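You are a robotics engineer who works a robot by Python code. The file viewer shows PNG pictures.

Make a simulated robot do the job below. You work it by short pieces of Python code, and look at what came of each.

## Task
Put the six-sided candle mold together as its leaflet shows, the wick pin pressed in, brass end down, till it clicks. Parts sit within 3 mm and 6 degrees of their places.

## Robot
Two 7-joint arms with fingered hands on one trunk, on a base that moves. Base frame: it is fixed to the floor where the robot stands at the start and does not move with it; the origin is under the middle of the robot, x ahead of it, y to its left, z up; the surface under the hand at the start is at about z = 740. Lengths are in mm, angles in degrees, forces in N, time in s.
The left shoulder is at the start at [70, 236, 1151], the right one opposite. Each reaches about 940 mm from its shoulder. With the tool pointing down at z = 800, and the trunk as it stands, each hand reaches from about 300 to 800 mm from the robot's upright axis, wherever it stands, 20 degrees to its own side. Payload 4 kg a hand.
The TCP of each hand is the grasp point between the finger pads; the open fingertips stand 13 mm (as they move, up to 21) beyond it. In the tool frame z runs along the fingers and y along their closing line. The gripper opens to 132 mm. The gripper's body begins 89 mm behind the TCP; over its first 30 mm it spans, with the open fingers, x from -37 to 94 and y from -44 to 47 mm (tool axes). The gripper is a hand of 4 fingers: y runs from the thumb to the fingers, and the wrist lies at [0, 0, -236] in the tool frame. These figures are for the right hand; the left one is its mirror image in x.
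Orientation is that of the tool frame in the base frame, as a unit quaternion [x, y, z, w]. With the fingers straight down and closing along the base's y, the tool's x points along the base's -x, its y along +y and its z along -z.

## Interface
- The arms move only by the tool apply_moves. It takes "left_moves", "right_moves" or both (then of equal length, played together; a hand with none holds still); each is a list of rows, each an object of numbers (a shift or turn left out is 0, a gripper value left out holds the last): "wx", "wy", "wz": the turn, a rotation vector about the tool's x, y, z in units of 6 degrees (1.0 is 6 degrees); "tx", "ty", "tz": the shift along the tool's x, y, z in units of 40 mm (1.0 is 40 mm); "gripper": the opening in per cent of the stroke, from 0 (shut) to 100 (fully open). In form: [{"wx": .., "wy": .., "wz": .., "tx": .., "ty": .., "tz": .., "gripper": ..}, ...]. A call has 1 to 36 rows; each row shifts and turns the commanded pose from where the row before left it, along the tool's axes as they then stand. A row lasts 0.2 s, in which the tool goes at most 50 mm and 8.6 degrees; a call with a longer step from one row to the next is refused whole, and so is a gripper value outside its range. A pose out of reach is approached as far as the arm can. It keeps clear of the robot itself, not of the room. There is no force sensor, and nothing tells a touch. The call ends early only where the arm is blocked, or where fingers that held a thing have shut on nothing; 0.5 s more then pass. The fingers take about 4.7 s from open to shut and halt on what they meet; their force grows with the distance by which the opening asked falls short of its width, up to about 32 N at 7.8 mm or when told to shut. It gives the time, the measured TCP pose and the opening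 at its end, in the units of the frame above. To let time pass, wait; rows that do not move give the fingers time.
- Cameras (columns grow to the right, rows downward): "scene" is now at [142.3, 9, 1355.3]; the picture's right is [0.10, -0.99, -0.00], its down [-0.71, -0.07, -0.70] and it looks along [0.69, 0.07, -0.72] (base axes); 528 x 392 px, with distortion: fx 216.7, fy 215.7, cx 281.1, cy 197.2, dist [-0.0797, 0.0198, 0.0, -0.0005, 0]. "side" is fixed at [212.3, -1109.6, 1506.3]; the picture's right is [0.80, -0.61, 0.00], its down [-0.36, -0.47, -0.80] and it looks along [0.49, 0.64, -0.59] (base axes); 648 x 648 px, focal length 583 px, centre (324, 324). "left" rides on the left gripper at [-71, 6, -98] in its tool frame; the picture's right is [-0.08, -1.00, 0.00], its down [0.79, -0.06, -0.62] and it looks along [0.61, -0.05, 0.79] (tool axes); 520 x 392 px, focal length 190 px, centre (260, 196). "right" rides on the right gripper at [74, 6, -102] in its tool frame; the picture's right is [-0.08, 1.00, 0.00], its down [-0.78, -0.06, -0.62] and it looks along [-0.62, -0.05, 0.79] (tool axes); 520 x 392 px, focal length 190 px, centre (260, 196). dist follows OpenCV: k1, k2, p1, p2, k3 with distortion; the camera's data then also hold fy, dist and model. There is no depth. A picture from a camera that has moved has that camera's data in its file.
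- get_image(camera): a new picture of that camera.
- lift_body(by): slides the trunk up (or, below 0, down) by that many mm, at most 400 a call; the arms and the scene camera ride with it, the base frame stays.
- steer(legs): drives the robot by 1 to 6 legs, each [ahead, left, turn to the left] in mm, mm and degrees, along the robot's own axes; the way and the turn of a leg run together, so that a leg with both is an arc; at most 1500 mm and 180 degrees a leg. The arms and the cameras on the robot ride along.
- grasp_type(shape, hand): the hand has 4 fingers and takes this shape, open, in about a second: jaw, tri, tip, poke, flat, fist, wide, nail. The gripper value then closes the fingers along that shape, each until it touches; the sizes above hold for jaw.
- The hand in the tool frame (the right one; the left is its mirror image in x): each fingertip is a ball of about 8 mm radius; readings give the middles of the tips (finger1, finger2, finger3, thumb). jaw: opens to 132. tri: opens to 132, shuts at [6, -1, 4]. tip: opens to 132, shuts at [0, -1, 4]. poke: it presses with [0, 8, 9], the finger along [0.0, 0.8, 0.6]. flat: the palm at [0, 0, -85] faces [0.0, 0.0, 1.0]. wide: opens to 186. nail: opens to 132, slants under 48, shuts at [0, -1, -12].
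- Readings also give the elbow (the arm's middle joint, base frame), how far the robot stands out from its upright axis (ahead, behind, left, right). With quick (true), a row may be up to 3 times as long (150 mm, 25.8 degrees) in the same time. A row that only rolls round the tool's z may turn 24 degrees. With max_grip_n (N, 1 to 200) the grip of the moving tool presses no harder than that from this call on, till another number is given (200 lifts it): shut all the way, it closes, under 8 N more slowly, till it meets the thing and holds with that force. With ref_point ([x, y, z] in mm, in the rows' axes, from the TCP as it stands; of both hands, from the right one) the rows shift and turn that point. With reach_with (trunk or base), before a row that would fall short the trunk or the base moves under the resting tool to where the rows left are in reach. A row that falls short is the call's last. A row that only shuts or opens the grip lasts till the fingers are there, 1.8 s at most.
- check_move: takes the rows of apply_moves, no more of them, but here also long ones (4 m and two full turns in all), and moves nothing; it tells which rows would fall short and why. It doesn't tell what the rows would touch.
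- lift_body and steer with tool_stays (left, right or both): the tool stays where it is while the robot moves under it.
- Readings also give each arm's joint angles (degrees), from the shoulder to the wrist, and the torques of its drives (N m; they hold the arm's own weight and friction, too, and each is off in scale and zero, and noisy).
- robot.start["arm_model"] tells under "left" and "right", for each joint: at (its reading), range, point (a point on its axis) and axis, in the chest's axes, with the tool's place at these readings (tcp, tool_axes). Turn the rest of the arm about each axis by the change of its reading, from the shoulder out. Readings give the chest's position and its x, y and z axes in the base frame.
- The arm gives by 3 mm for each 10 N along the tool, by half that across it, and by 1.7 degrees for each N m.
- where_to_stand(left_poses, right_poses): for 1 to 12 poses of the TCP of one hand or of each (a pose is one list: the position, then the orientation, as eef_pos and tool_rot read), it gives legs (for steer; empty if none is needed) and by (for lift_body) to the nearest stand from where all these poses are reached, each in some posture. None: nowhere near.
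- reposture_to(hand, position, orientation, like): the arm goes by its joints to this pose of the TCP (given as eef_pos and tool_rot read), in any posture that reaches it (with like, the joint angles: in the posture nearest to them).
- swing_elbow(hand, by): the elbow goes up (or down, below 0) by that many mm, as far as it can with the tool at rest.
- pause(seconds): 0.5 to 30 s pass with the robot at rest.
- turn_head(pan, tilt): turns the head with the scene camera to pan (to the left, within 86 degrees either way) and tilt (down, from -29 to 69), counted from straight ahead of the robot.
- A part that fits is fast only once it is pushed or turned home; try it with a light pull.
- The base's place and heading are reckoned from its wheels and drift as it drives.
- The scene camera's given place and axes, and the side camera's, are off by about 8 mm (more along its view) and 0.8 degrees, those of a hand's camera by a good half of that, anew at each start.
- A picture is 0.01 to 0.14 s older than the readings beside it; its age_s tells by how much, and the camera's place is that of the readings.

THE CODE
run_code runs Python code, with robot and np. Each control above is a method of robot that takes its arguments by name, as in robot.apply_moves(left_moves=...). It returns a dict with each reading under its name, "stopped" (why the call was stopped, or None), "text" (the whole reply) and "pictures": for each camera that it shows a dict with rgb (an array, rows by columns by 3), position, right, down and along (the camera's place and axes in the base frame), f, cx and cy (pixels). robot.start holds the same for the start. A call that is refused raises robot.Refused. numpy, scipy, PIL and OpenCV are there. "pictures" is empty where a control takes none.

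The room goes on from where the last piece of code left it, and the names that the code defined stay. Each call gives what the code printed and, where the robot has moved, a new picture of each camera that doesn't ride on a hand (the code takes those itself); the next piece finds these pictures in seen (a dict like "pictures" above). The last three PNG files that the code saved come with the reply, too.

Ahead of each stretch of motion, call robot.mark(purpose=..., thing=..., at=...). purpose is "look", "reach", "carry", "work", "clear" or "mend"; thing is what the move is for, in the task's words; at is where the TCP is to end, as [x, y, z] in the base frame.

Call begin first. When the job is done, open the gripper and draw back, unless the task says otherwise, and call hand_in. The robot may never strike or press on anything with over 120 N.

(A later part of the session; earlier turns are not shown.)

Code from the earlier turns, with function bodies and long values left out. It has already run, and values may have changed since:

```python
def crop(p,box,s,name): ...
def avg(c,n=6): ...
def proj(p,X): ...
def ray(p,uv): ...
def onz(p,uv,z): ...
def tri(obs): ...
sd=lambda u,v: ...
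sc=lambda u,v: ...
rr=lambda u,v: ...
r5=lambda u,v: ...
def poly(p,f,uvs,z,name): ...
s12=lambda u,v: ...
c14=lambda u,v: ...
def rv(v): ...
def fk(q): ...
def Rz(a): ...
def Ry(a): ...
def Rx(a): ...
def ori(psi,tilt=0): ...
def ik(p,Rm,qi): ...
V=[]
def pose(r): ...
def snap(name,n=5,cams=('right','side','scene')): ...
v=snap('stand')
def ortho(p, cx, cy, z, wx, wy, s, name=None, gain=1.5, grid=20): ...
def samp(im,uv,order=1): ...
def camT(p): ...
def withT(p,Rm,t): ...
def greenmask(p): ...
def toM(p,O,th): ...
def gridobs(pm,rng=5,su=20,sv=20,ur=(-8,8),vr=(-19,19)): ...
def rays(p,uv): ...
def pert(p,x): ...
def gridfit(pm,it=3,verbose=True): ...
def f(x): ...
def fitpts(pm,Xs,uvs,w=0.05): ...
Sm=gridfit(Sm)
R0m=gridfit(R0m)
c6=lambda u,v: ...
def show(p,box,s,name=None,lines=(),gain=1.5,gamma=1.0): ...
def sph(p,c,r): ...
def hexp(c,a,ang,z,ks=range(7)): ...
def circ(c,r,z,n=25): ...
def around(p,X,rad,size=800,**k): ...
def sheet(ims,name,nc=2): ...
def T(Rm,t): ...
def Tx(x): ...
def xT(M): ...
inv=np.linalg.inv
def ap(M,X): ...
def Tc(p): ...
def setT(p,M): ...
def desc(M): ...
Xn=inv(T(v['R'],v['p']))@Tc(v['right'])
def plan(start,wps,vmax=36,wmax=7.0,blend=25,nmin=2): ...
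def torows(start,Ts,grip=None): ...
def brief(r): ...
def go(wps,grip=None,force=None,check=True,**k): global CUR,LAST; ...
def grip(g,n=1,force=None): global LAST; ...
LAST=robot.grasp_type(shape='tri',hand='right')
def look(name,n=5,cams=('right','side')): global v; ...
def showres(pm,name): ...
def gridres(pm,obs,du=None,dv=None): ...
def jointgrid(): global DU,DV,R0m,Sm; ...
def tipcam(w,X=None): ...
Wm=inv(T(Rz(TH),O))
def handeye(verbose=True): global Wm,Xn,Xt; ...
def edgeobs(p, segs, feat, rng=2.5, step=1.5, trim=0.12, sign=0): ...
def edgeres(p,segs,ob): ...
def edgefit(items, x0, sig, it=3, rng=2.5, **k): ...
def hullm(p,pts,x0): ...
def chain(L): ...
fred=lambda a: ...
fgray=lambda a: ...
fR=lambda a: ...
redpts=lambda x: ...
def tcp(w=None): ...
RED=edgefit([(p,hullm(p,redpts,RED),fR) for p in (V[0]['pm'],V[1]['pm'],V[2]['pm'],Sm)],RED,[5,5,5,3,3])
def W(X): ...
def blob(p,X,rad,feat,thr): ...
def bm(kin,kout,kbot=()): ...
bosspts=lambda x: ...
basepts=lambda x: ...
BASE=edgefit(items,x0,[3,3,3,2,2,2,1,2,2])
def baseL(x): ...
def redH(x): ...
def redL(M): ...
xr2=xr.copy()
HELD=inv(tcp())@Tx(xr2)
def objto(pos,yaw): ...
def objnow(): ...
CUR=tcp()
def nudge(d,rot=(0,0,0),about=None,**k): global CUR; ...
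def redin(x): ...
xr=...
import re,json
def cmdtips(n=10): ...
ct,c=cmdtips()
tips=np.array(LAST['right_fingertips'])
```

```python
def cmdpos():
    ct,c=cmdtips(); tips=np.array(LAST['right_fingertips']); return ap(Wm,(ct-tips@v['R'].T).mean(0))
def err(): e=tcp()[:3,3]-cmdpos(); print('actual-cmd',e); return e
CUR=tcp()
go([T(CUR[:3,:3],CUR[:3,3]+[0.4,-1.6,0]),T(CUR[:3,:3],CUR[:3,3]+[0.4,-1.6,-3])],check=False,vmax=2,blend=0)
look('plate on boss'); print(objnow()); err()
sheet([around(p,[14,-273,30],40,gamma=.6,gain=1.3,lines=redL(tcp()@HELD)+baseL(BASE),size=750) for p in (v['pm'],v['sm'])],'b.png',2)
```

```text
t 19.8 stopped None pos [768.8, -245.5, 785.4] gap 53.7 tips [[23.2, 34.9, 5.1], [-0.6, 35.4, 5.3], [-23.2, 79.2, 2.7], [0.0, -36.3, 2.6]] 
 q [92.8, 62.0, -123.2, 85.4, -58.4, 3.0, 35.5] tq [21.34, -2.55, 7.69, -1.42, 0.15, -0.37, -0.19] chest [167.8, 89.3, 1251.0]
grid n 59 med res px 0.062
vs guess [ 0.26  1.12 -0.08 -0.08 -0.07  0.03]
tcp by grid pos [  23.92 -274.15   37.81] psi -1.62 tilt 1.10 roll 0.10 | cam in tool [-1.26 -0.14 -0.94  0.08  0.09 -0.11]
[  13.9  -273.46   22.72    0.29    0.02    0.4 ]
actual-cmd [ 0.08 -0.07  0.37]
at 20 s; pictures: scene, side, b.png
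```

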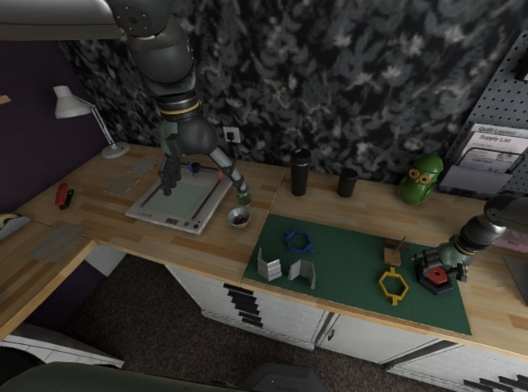

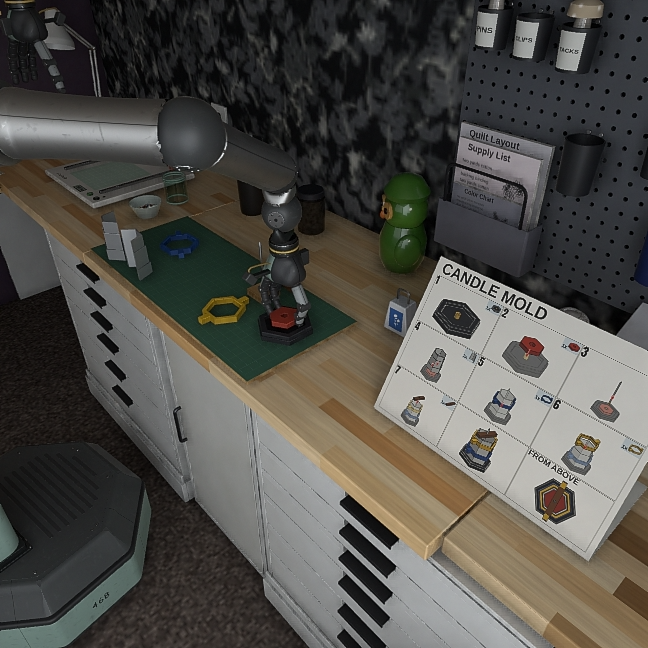

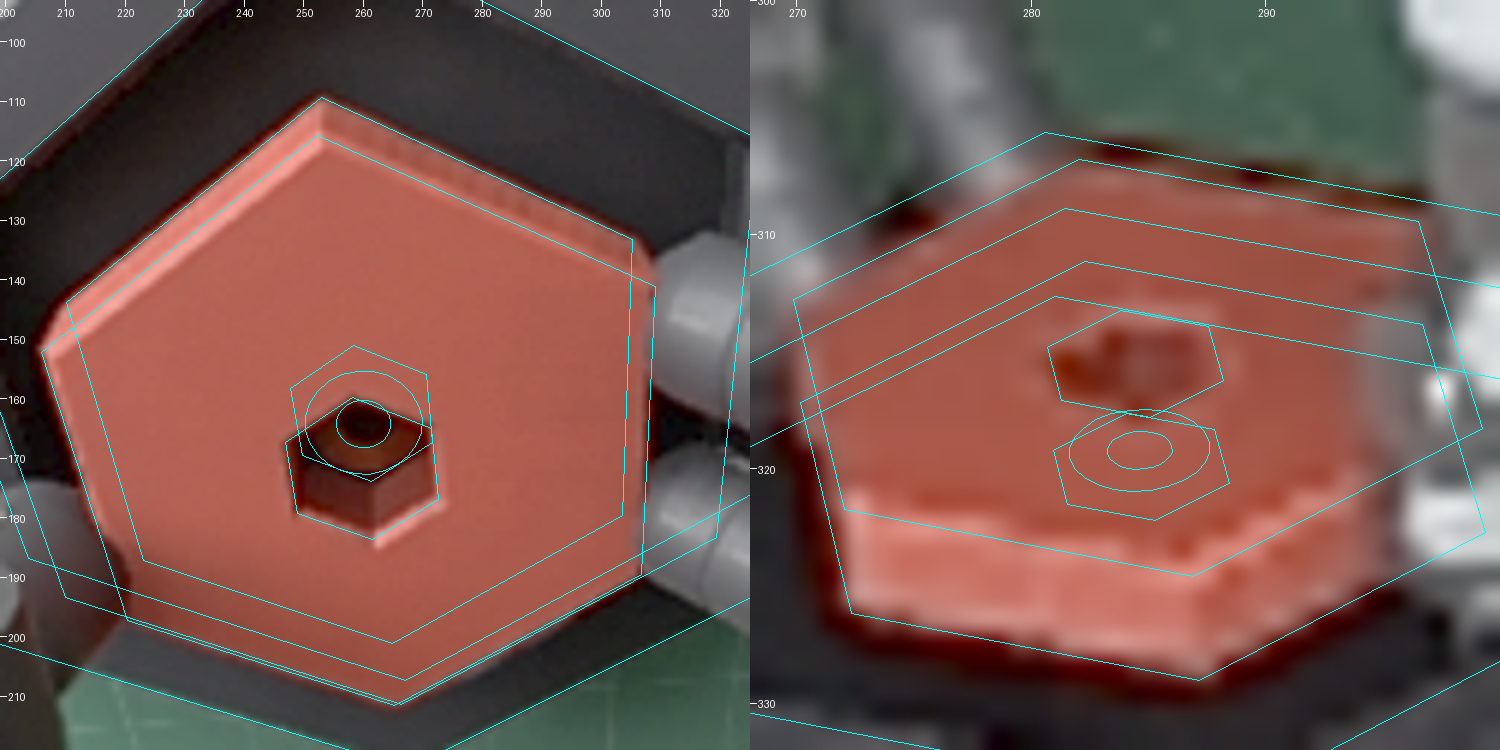

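```python
nudge([0,0,-4.7],vmax=3)
robot.mark(purpose='clear',thing='red floor plate',at=W([24,-274,33]))
grip(48)
look('plate released'); err()
sheet([around(p,[14,-273,20],50,gamma=.6,gain=1.3,lines=redL(T(Rz(0.2),[*BASE[:2],10]))[1:2]+baseL(BASE),size=750) for p in (v['pm'],v['sm'])],'b.png',2)
```

```text
t 20.8 stopped None pos [769.0, -244.6, 782.3] gap 53.7 tips [[23.2, 34.9, 5.1], [-0.6, 35.4, 5.3], [-23.2, 79.2, 2.7], [0.0, -36.3, 2.6]] 
 q [92.2, 61.8, -123.2, 85.1, -57.8, 2.9, 35.5] tq [20.86, -0.67, 8.81, -1.94, 0.13, -0.58, -0.02] chest [167.7, 89.3, 1251.0]
t 22.5 stopped None pos [770.6, -245.5, 782.1] gap 65.4 tips [[22.7, 39.2, 4.7], [0.0, 40.8, 5.5], [-23.2, 79.2, 2.7], [0.0, -44.6, 2.2]] 
 q [92.3, 61.8, -123.2, 85.1, -57.9, 2.9, 35.5] tq [19.21, -1.67, 6.98, -1.82, 0.19, -0.36, -0.15] chest [167.5, 89.3, 1251.0]
grid n 58 med res px 0.065
vs guess [ 1.11 -0.55  0.32  0.07 -0.11  0.04]
tcp by grid pos [  23.41 -274.13   34.01] psi -1.64 tilt 1.08 roll 0.04 | cam in tool [ 0.78 -0.95 -1.15 -0.03  0.03 -0.19]
actual-cmd [-0.6   0.31  1.34]
at 23 s; pictures: scene, side, b.png
```

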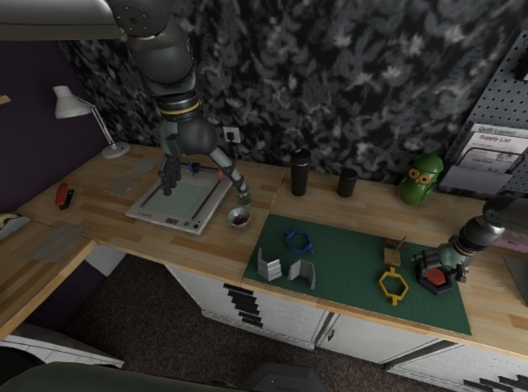

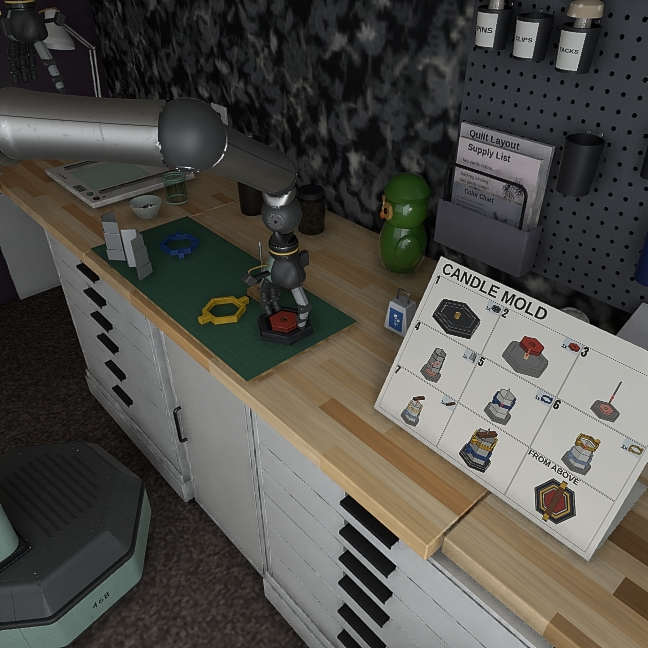

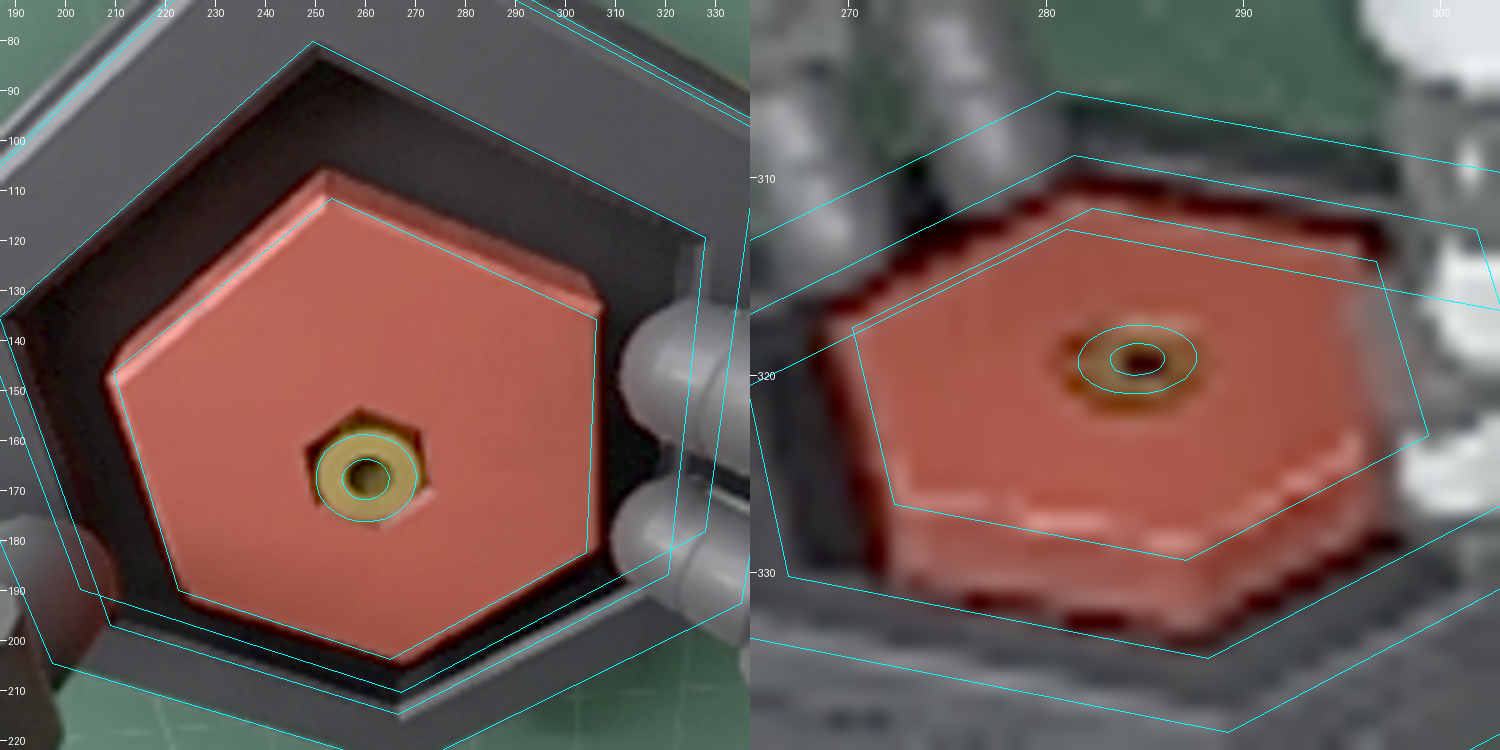

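```python
VRED=v
robot.mark(purpose='reach',thing='wick pin',at=W([60.4,-134.5,105]))
CUR=tcp()
go([T(ori(0),[24,-272,178]),T(ori(0),[60,-134.5,172])],blend=35)
LAST=robot.grasp_type(shape='tip',hand='right'); brief(LAST)
look('above pin'); err()
show(v['pm'],(0,0,520,260),3,'a.png',[np.array([[60.4,-134.55,16]]),np.array([[60.4,-134.55,138.7]])],gamma=.7,gain=1.2)
```

```text
10 rows; check: every row is in reach
right fingertips at the last pose, as now bent (base frame): [[769.0, -67.0, 914.0], [792.0, -64.0, 915.0], [812.0, -22.0, 917.0], [798.0, -148.0, 917.0]]
t 25.0 stopped None pos [794.8, -105.6, 920.3] gap 62.9 tips [[22.7, 39.2, 4.7], [-0.1, 38.4, 4.5], [-23.6, 102.7, -11.9], [-0.4, -41.3, 2.8]] 
 q [107.3, 47.8, -119.9, 90.8, -72.6, 10.8, 51.7] tq [25.19, -3.47, 9.17, -1.13, 0.09, -0.44, -0.23] chest [168.5, 90.8, 1249.6]
t 25.9 stopped None pos [795.0, -104.3, 920.0] gap 131.5 tips [[22.9, 97.2, -7.0], [0.5, 72.4, 6.2], [-23.6, 102.7, -11.9], [0.0, -72.9, 5.0]] 
 q [107.3, 47.8, -119.9, 90.8, -72.6, 10.8, 51.7] tq [24.93, -3.67, 8.84, -2.7, 0.1, -0.43, -0.12] chest [168.4, 90.8, 1249.6]
grid n 265 med res px 0.047
vs guess [-1.27 -0.14 -0.97  0.08  0.18  0.  ]
tcp by grid pos [  59.8  -135.47  171.32] psi -0.08 tilt 0.34 roll 0.06 | cam in tool [-0.8  -0.41 -0.16  0.11 -0.1  -0.15]
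actual-cmd [-0.13 -0.93  0.25]
at 26 s; pictures: scene, side, a.png
```

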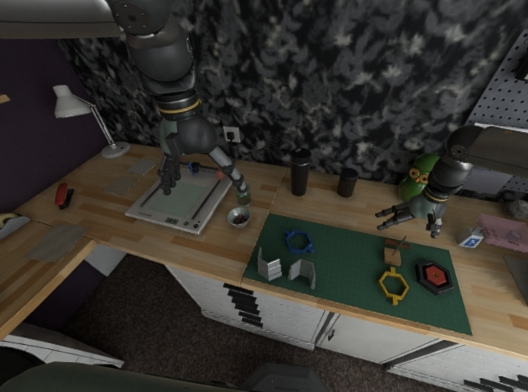

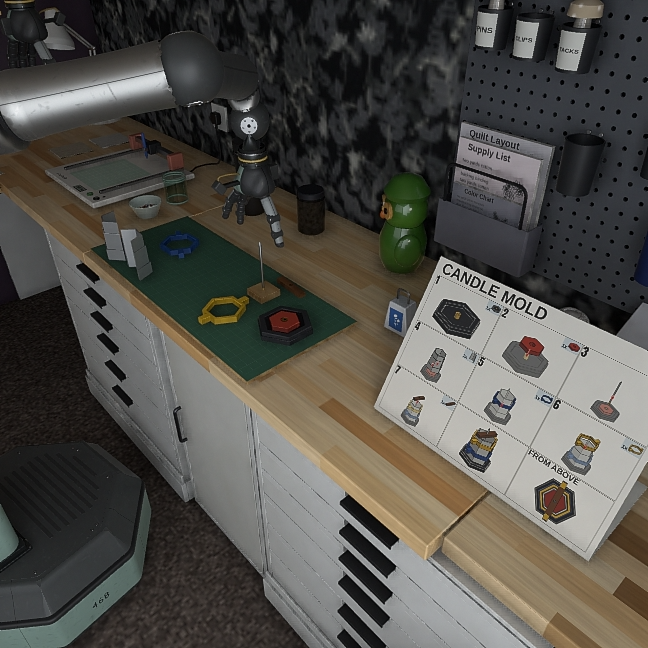

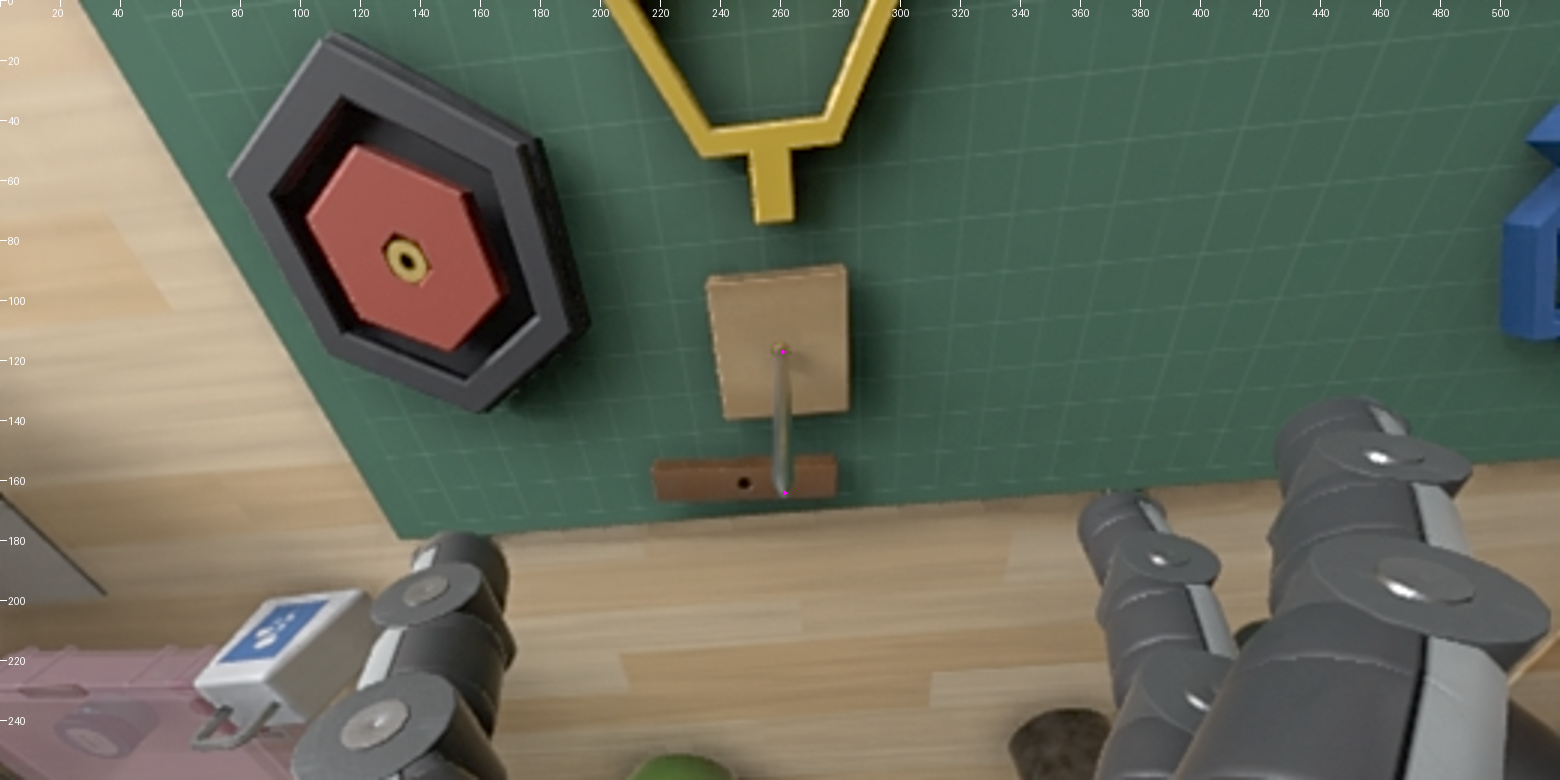

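```python
def cylsegs(p,a,b,r):
    a=np.array(a,float);b=np.array(b,float); n=np.cross(b-a,a-p['position']); n/=np.linalg.norm(n); return np.array([[a+r*n,b+r*n],[b-r*n,a-r*n]])
def pinm(p,z0=22,z1=128): return lambda x:cylsegs(p,[x[0],x[1],z0],[x[2],x[3],z1],x[4])
PIN=edgefit([(p,pinm(p),lambda a:a[...,0]-.5*a[...,2]) for p in (V[0]['pm'],V[1]['pm'],v['pm'],R0m)]+[(Sm,pinm(Sm),fgray)],[60.4,-134.55,60.4,-134.55,2.3],[2,2,2,2,1],rng=1.5)
CUR=tcp(); e=err()
go([T(ori(0),np.array([60.4,-134.55,112])+e*.7)],grip=12,check=False,vmax=12,force=200)
look('at pin'); err()
c=v['pm']; tips=ap(tcp(),LAST['right_fingertips'])
L=[sph(c,tips[1],8),sph(c,tips[3],9.5),np.array([[60.4,-134.55,16],[60.4,-134.55,138.7]]),np.array([[60.4,-134.55,tips[1][2]]])]
sheet([show(c,(190,100,330,240),6,None,L,gamma=.7,gain=1.2),around(v['sm'],[60,-134,110],50,gamma=.6,gain=1.3,size=750)],'a.png')
show(c,(0,0,520,392),3,'b.png',gamma=.7,gain=1.2)
```

```text
edge n [28, 95, 29, 35, 38] med 0.312 x [  60.49 -135.52   59.85 -133.87    3.12]
actual-cmd [-0.13 -0.93  0.25]
t 27.8 stopped None pos [794.4, -102.3, 860.0] gap 38.7 tips [[22.9, 102.8, -13.1], [-0.7, 19.8, 4.8], [-23.6, 102.7, -11.9], [-0.1, -37.0, 4.1]] 
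 q [100.2, 46.5, -120.3, 87.9, -67.2, 7.4, 51.2] tq [26.13, -2.24, 9.03, -1.32, 0.06, -0.49, -0.09] chest [168.5, 90.8, 1249.6]
grid n 210 med res px 0.053
vs guess [ 0.16  1.05  0.73  0.07 -0.01 -0.05]
tcp by grid pos [  60.18 -133.46  112.77] psi -0.10 tilt 0.08 roll 0.05 | cam in tool [-0.56 -0.57 -1.61 -0.12 -0.15 -0.21]
actual-cmd [ 0.22 -1.3   1.36]
at 28 s; pictures: scene, side, a.png, b.png
```

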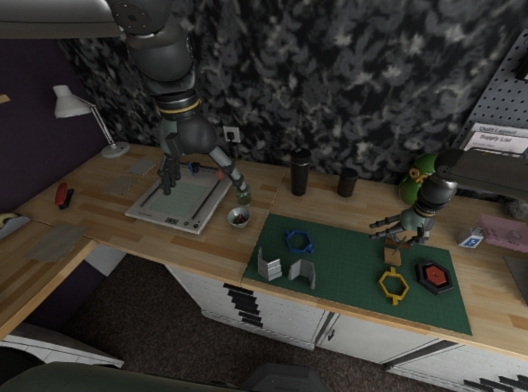

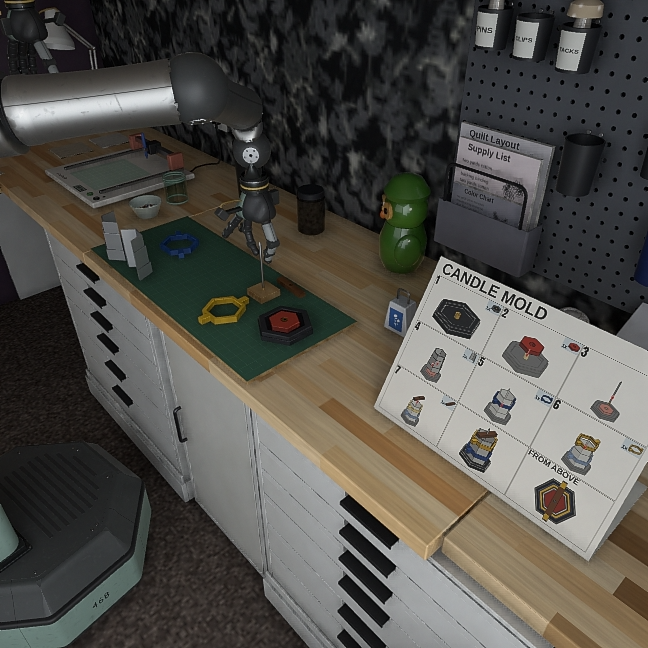

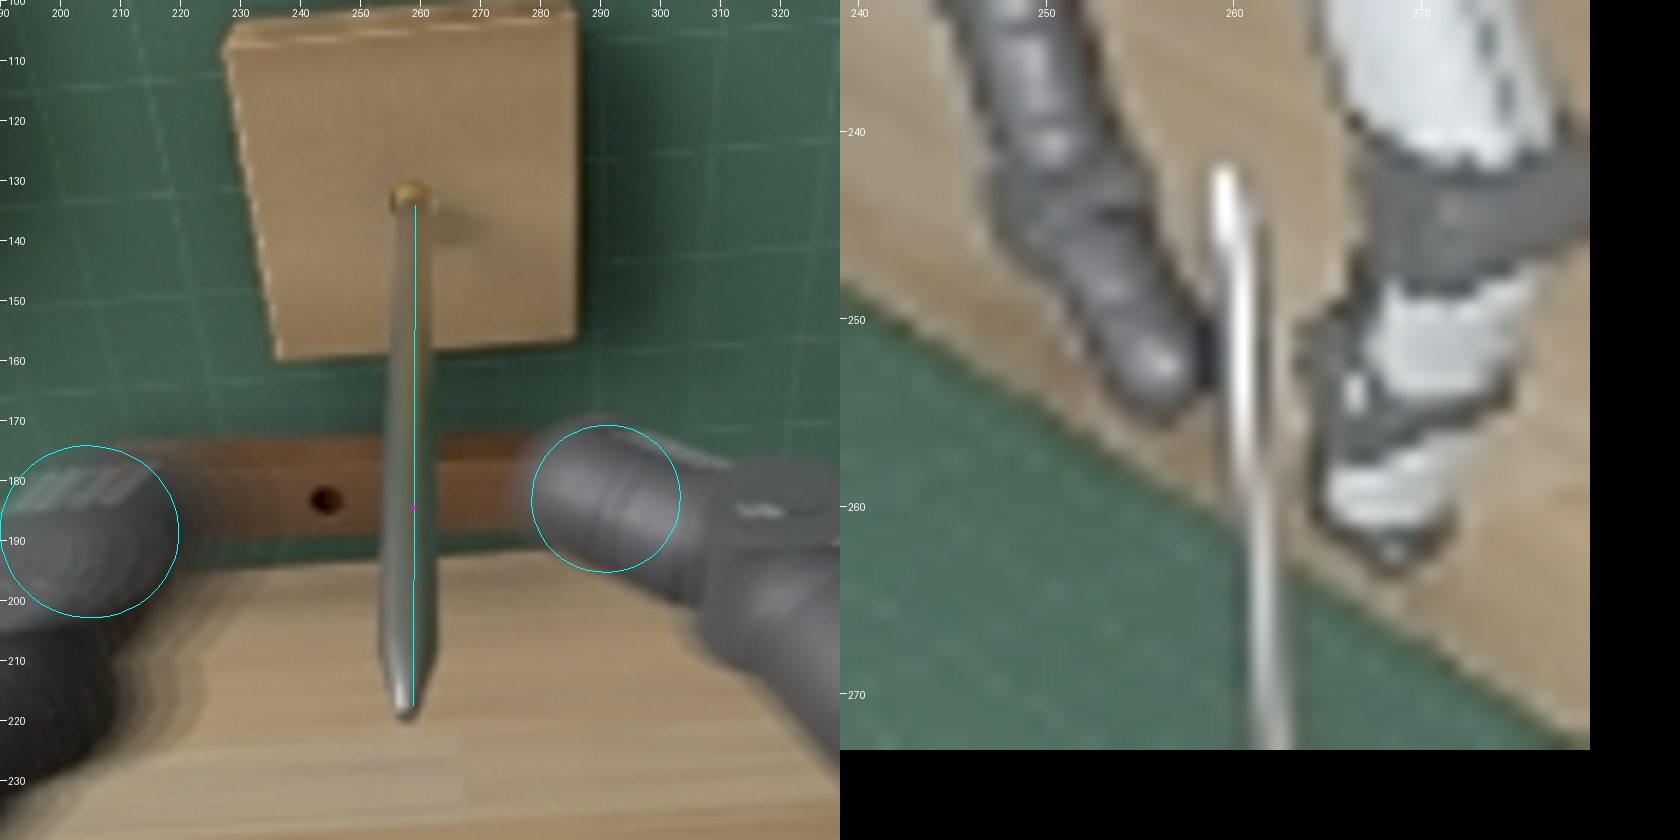

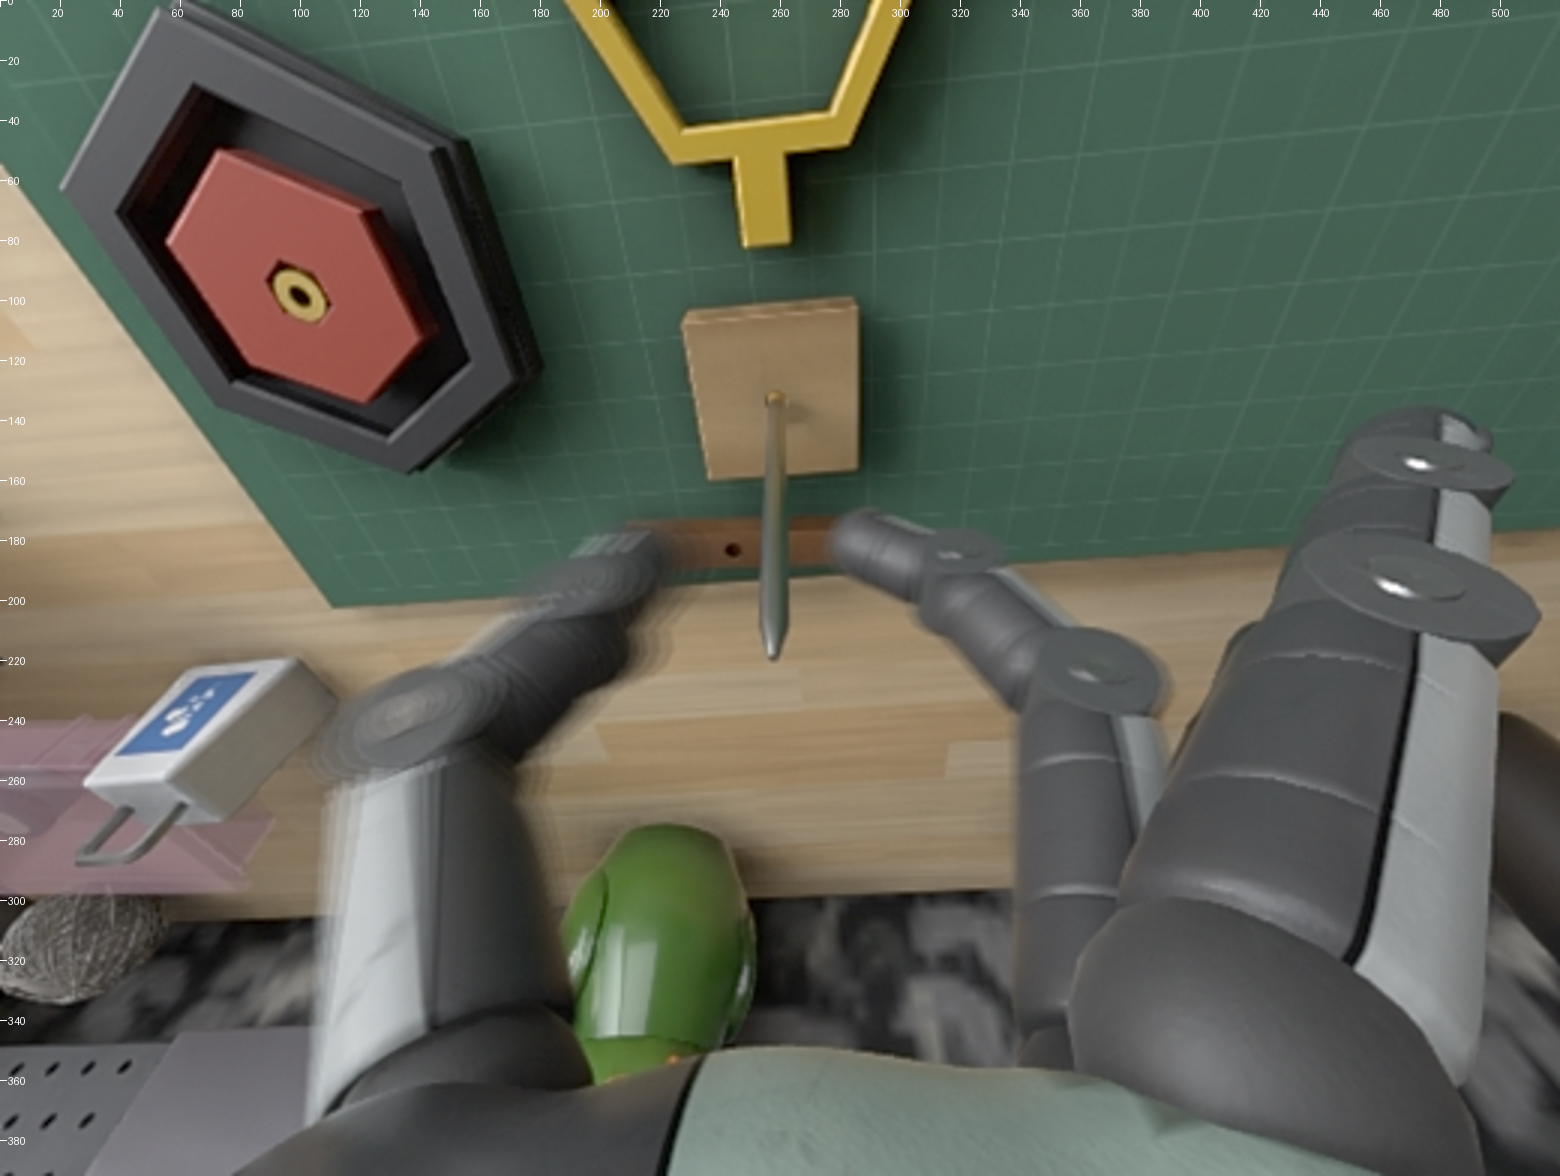

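```python
look('at pin 2')
ct,c=cmdtips(); ctm=ap(Wm,ct); print('cmd tips',ctm)
c=v['pm']; tips=ctm+[0.2,1.0,1.3]
L=[sph(c,tips[1],8),sph(c,tips[3],9.5),np.array([[60.4,-135.2,16],[60.4,-135.2,138.7]]),np.array([[60.4,-135.2,tips[1][2]]])]
sheet([show(c,(210,120,310,230),8,None,L,gamma=.7,gain=1.2),show(c,(210,120,310,230),8,None,gamma=.7,gain=1.2)],'a.png')
Lp=[np.array([[60.4,-135.2,16],[60.4,-135.2,139.5]])]
sheet([show(V[1]['pm'],(45,125,165,230),7,None,Lp,gamma=.7,gain=1.2),show(V[0]['pm'],(165,110,215,160),15,None,Lp,gamma=.7,gain=1.2)],'b.png')
show(c,(90,130,420,392),4,'c.png',gamma=.7,gain=1.2)
```

```text
grid n 213 med res px 0.052
vs guess [ 0.07  0.21 -0.02  0.02 -0.   -0.  ]
tcp by grid pos [  60.3  -133.4   112.88] psi -0.10 tilt 0.06 roll 0.04 | cam in tool [-0.56 -0.57 -1.61 -0.12 -0.15 -0.21]
cmd tips [[  37.59  -31.83  124.28]
 [  60.61 -117.85  106.42]
 [  83.53  -31.77  123.25]
 [  60.55 -158.87  107.49]]
at 28 s; pictures: scene, side, a.png, b.png, c.png
```

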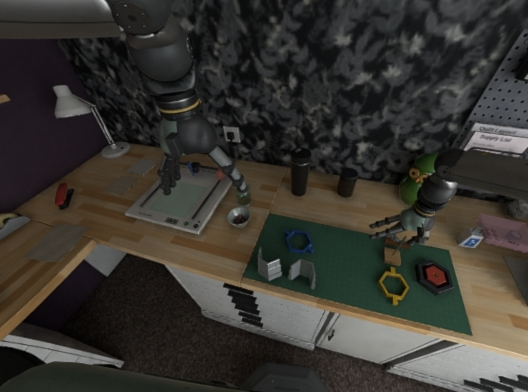

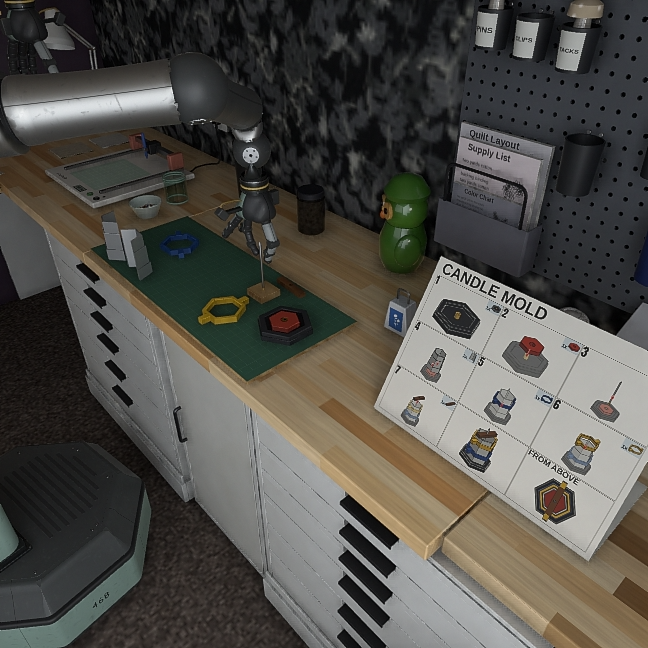

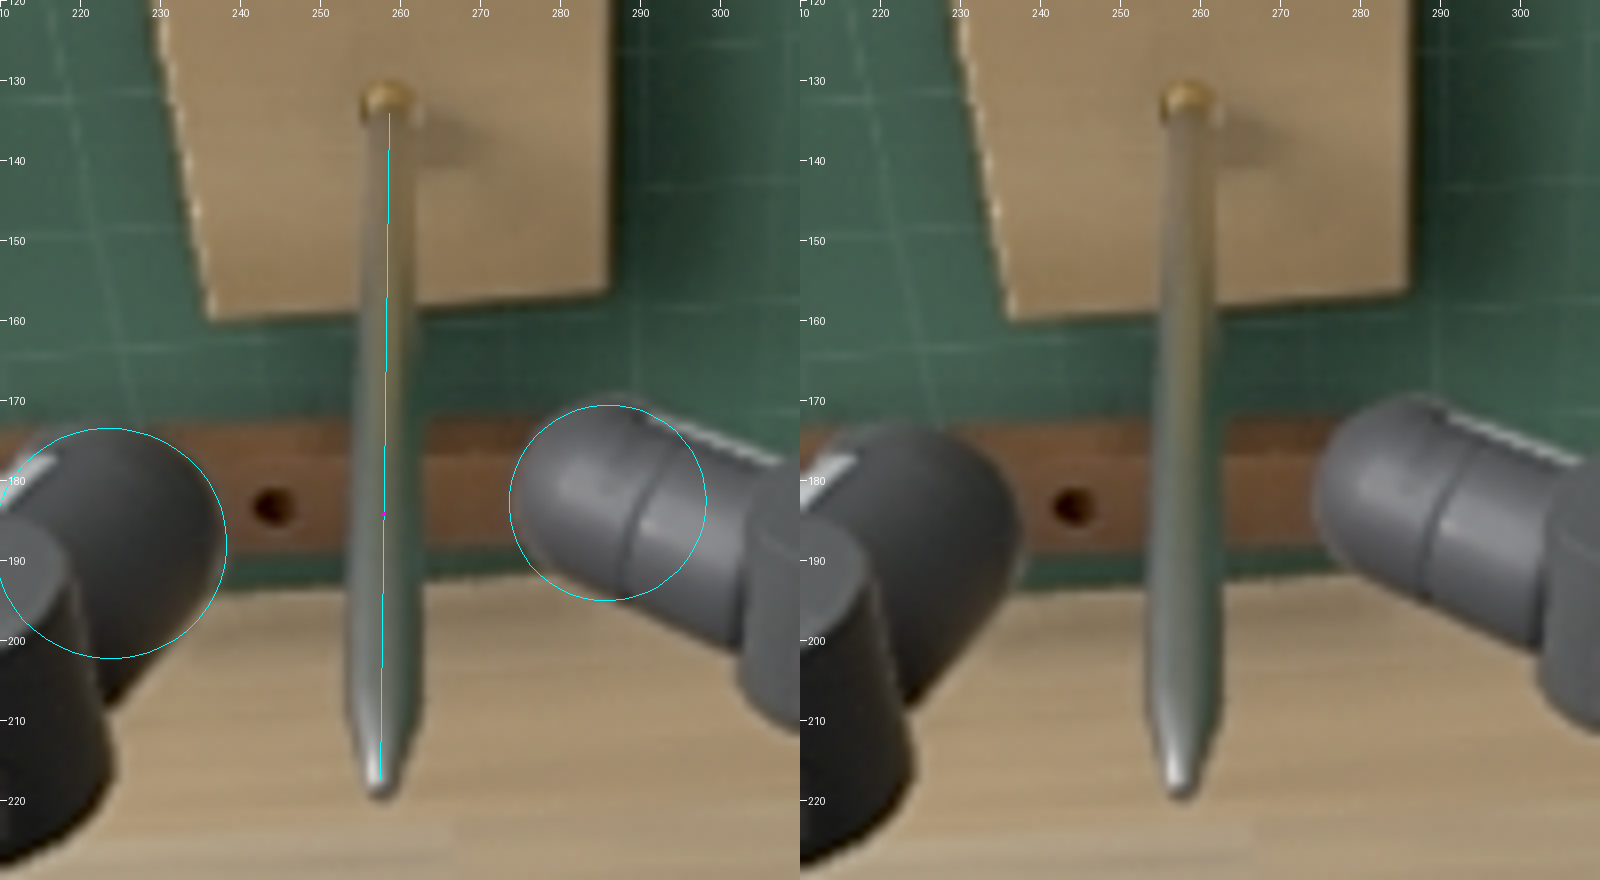

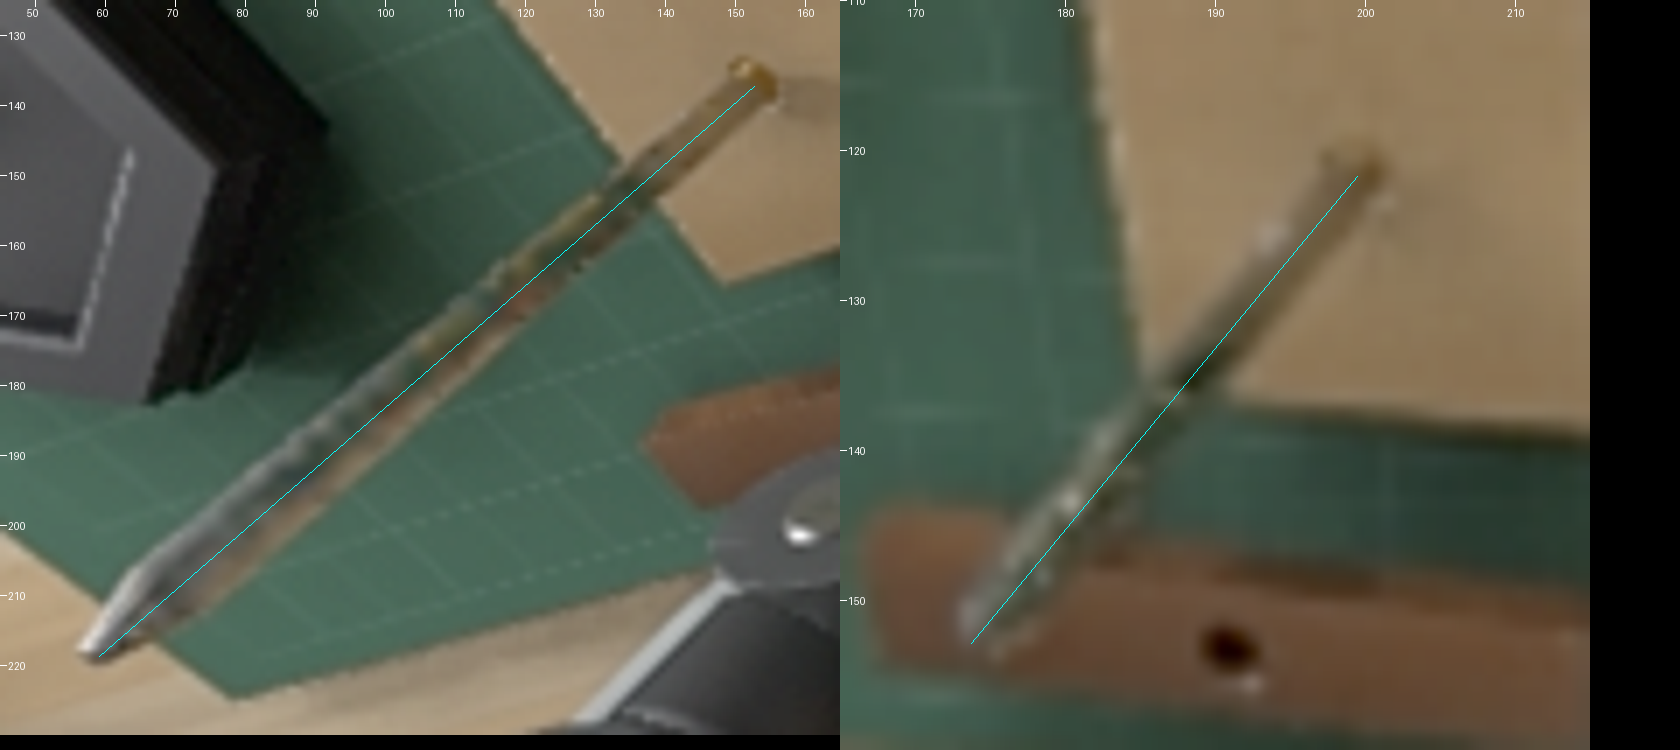

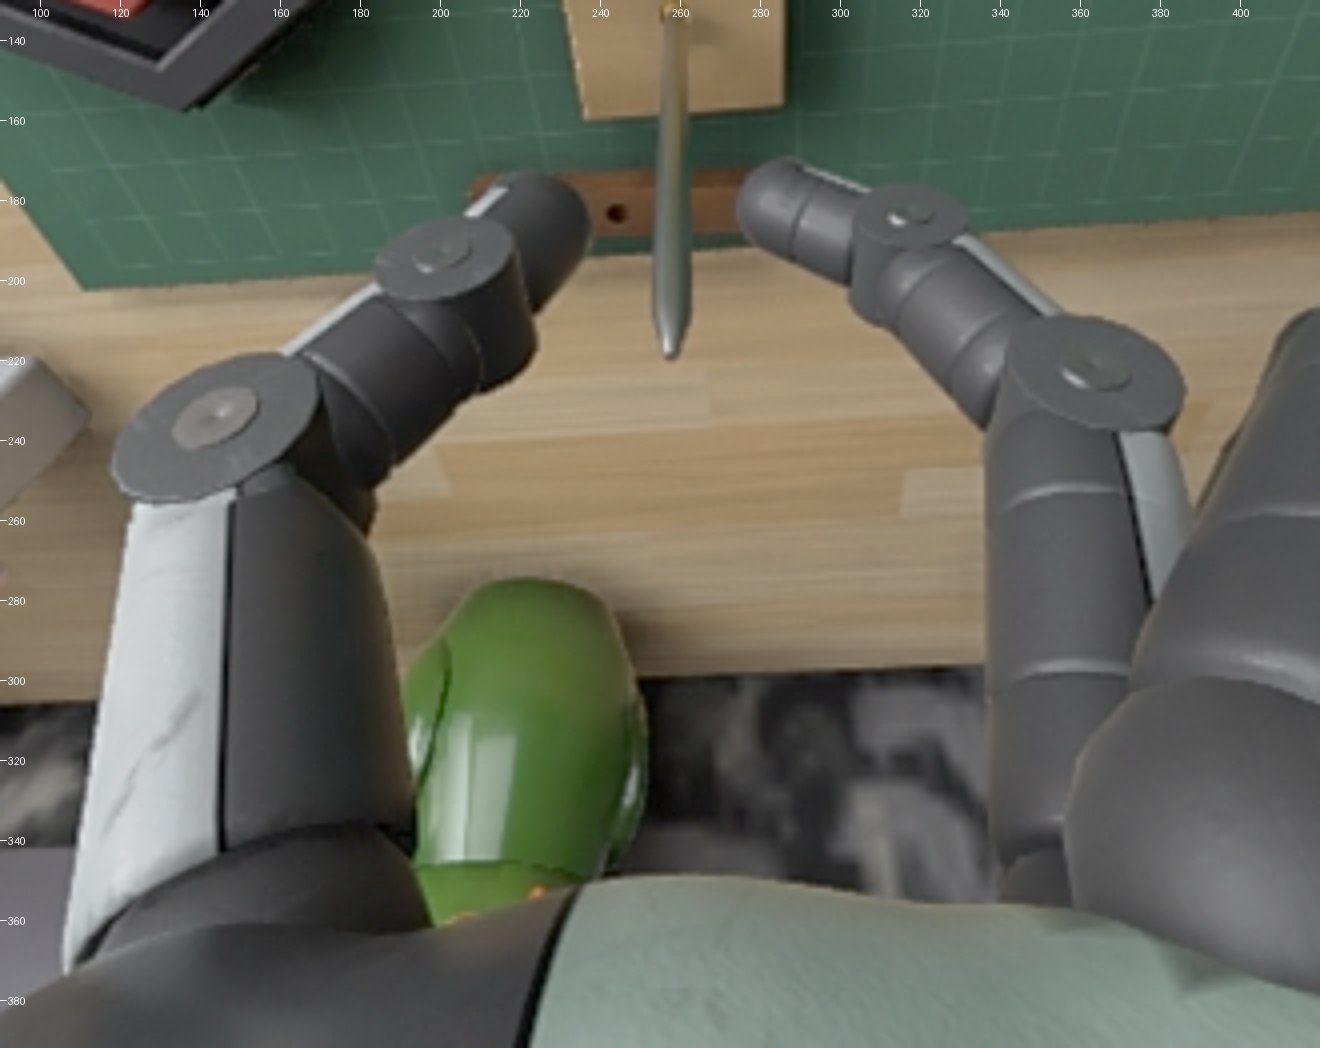

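```python
LAST=robot.apply_moves(right_moves=[{'gripper':7.},{'gripper':0.}],max_grip_n=20); brief(LAST)
look('pin gripped')
c=v['pm']; tips=ap(tcp(),LAST['right_fingertips'])
L=[sph(c,tips[1],8),sph(c,tips[3],9.5),np.array([[60.2,-135.2,16],[60.2,-135.2,140.5]])]
sheet([show(c,(210,120,310,230),8,None,L,gamma=.7,gain=1.2),show(c,(210,120,310,230),8,None,gamma=.7,gain=1.2)],'a.png')
```

```text
t 30.7 stopped None pos [794.4, -103.7, 860.0] gap 0.1 tips [[22.7, 87.1, -0.2], [-0.1, 6.4, 5.1], [-22.9, 84.0, 1.2], [0.3, -10.6, 4.3]] 
 q [100.3, 46.7, -120.3, 88.2, -67.2, 7.3, 51.2] tq [26.28, -2.3, 8.72, -1.55, 0.02, -0.51, -0.14] chest [168.5, 90.9, 1249.6]
grid n 211 med res px 0.057
vs guess [ 0.15  0.1  -0.25 -0.06  0.05 -0.03]
tcp by grid pos [  59.63 -134.21  112.71] psi -0.12 tilt 0.04 roll 0.06 | cam in tool [ 0.04 -0.24 -1.12 -0.12  0.04 -0.14]
at 31 s; pictures: scene, side, a.png
```

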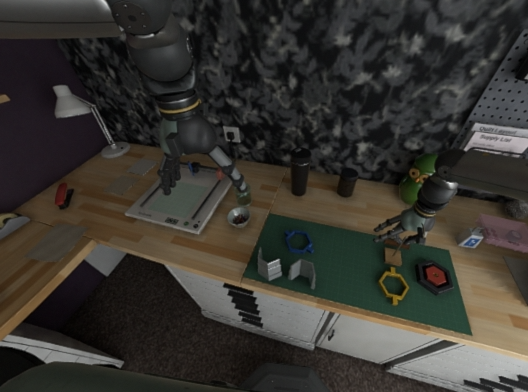

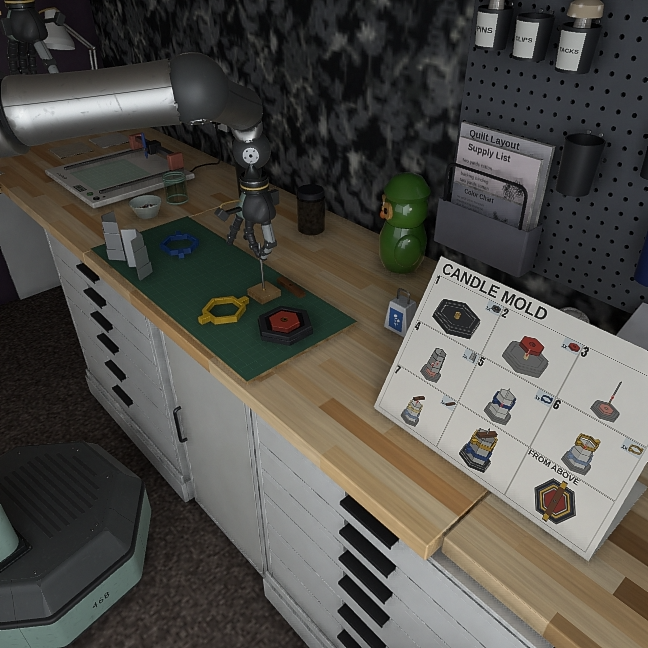

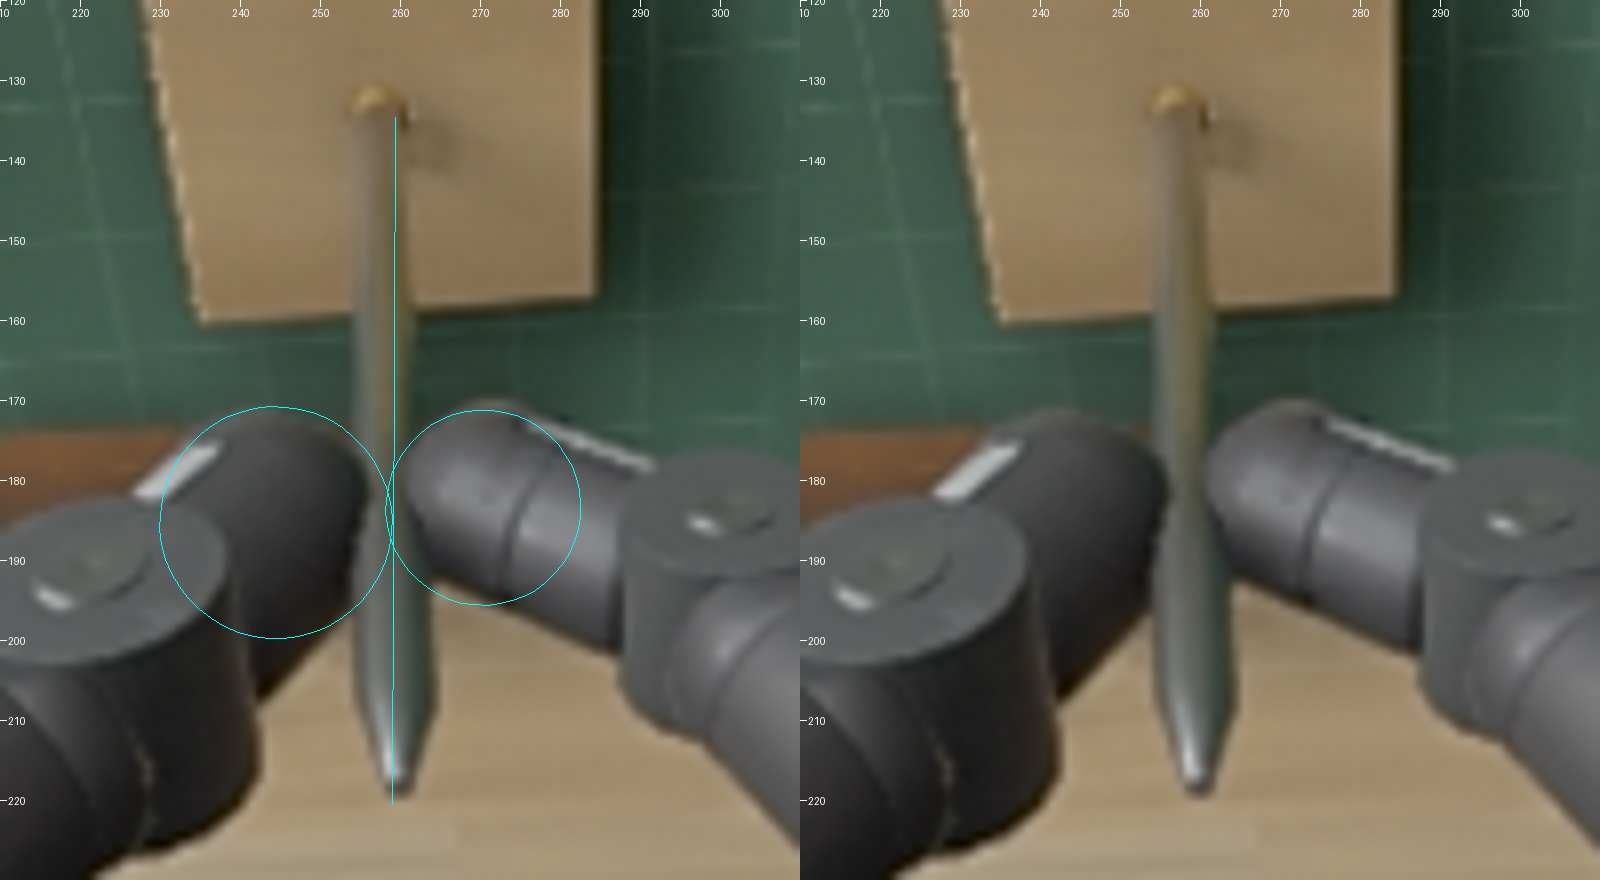

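```python
VPG=v
robot.mark(purpose='carry',thing='wick pin to the socket of the base',at=W([14,-273.4,135]))
nudge([0,0.5,36],vmax=10)
look('pin lifted')
c=v['pm']
sheet([show(c,(210,100,310,230),7,None,gamma=.7,gain=1.2),around(v['sm'],[60,-134,85],75,gamma=.7,gain=1.3,size=900)],'a.png')
```

```text
t 32.3 stopped None pos [797.1, -103.6, 896.4] gap 0.0 tips [[23.0, 74.0, 6.3], [-0.4, 3.6, 4.3], [-23.8, 70.3, 5.9], [-0.3, -9.7, 3.1]] 
 q [104.8, 47.0, -120.9, 89.6, -70.0, 9.8, 51.6] tq [25.18, -2.75, 8.38, -2.45, -0.02, -0.41, -0.21] chest [168.5, 90.8, 1249.4]
grid n 238 med res px 0.051
vs guess [-0.92 -1.52  0.08 -0.09 -0.07  0.08]
tcp by grid pos [  60.87 -134.69  147.21] psi -0.09 tilt 0.12 roll 0.00 | cam in tool [ 0.52  0.4  -0.11 -0.07 -0.06 -0.28]
at 32 s; pictures: scene, side, a.png
```

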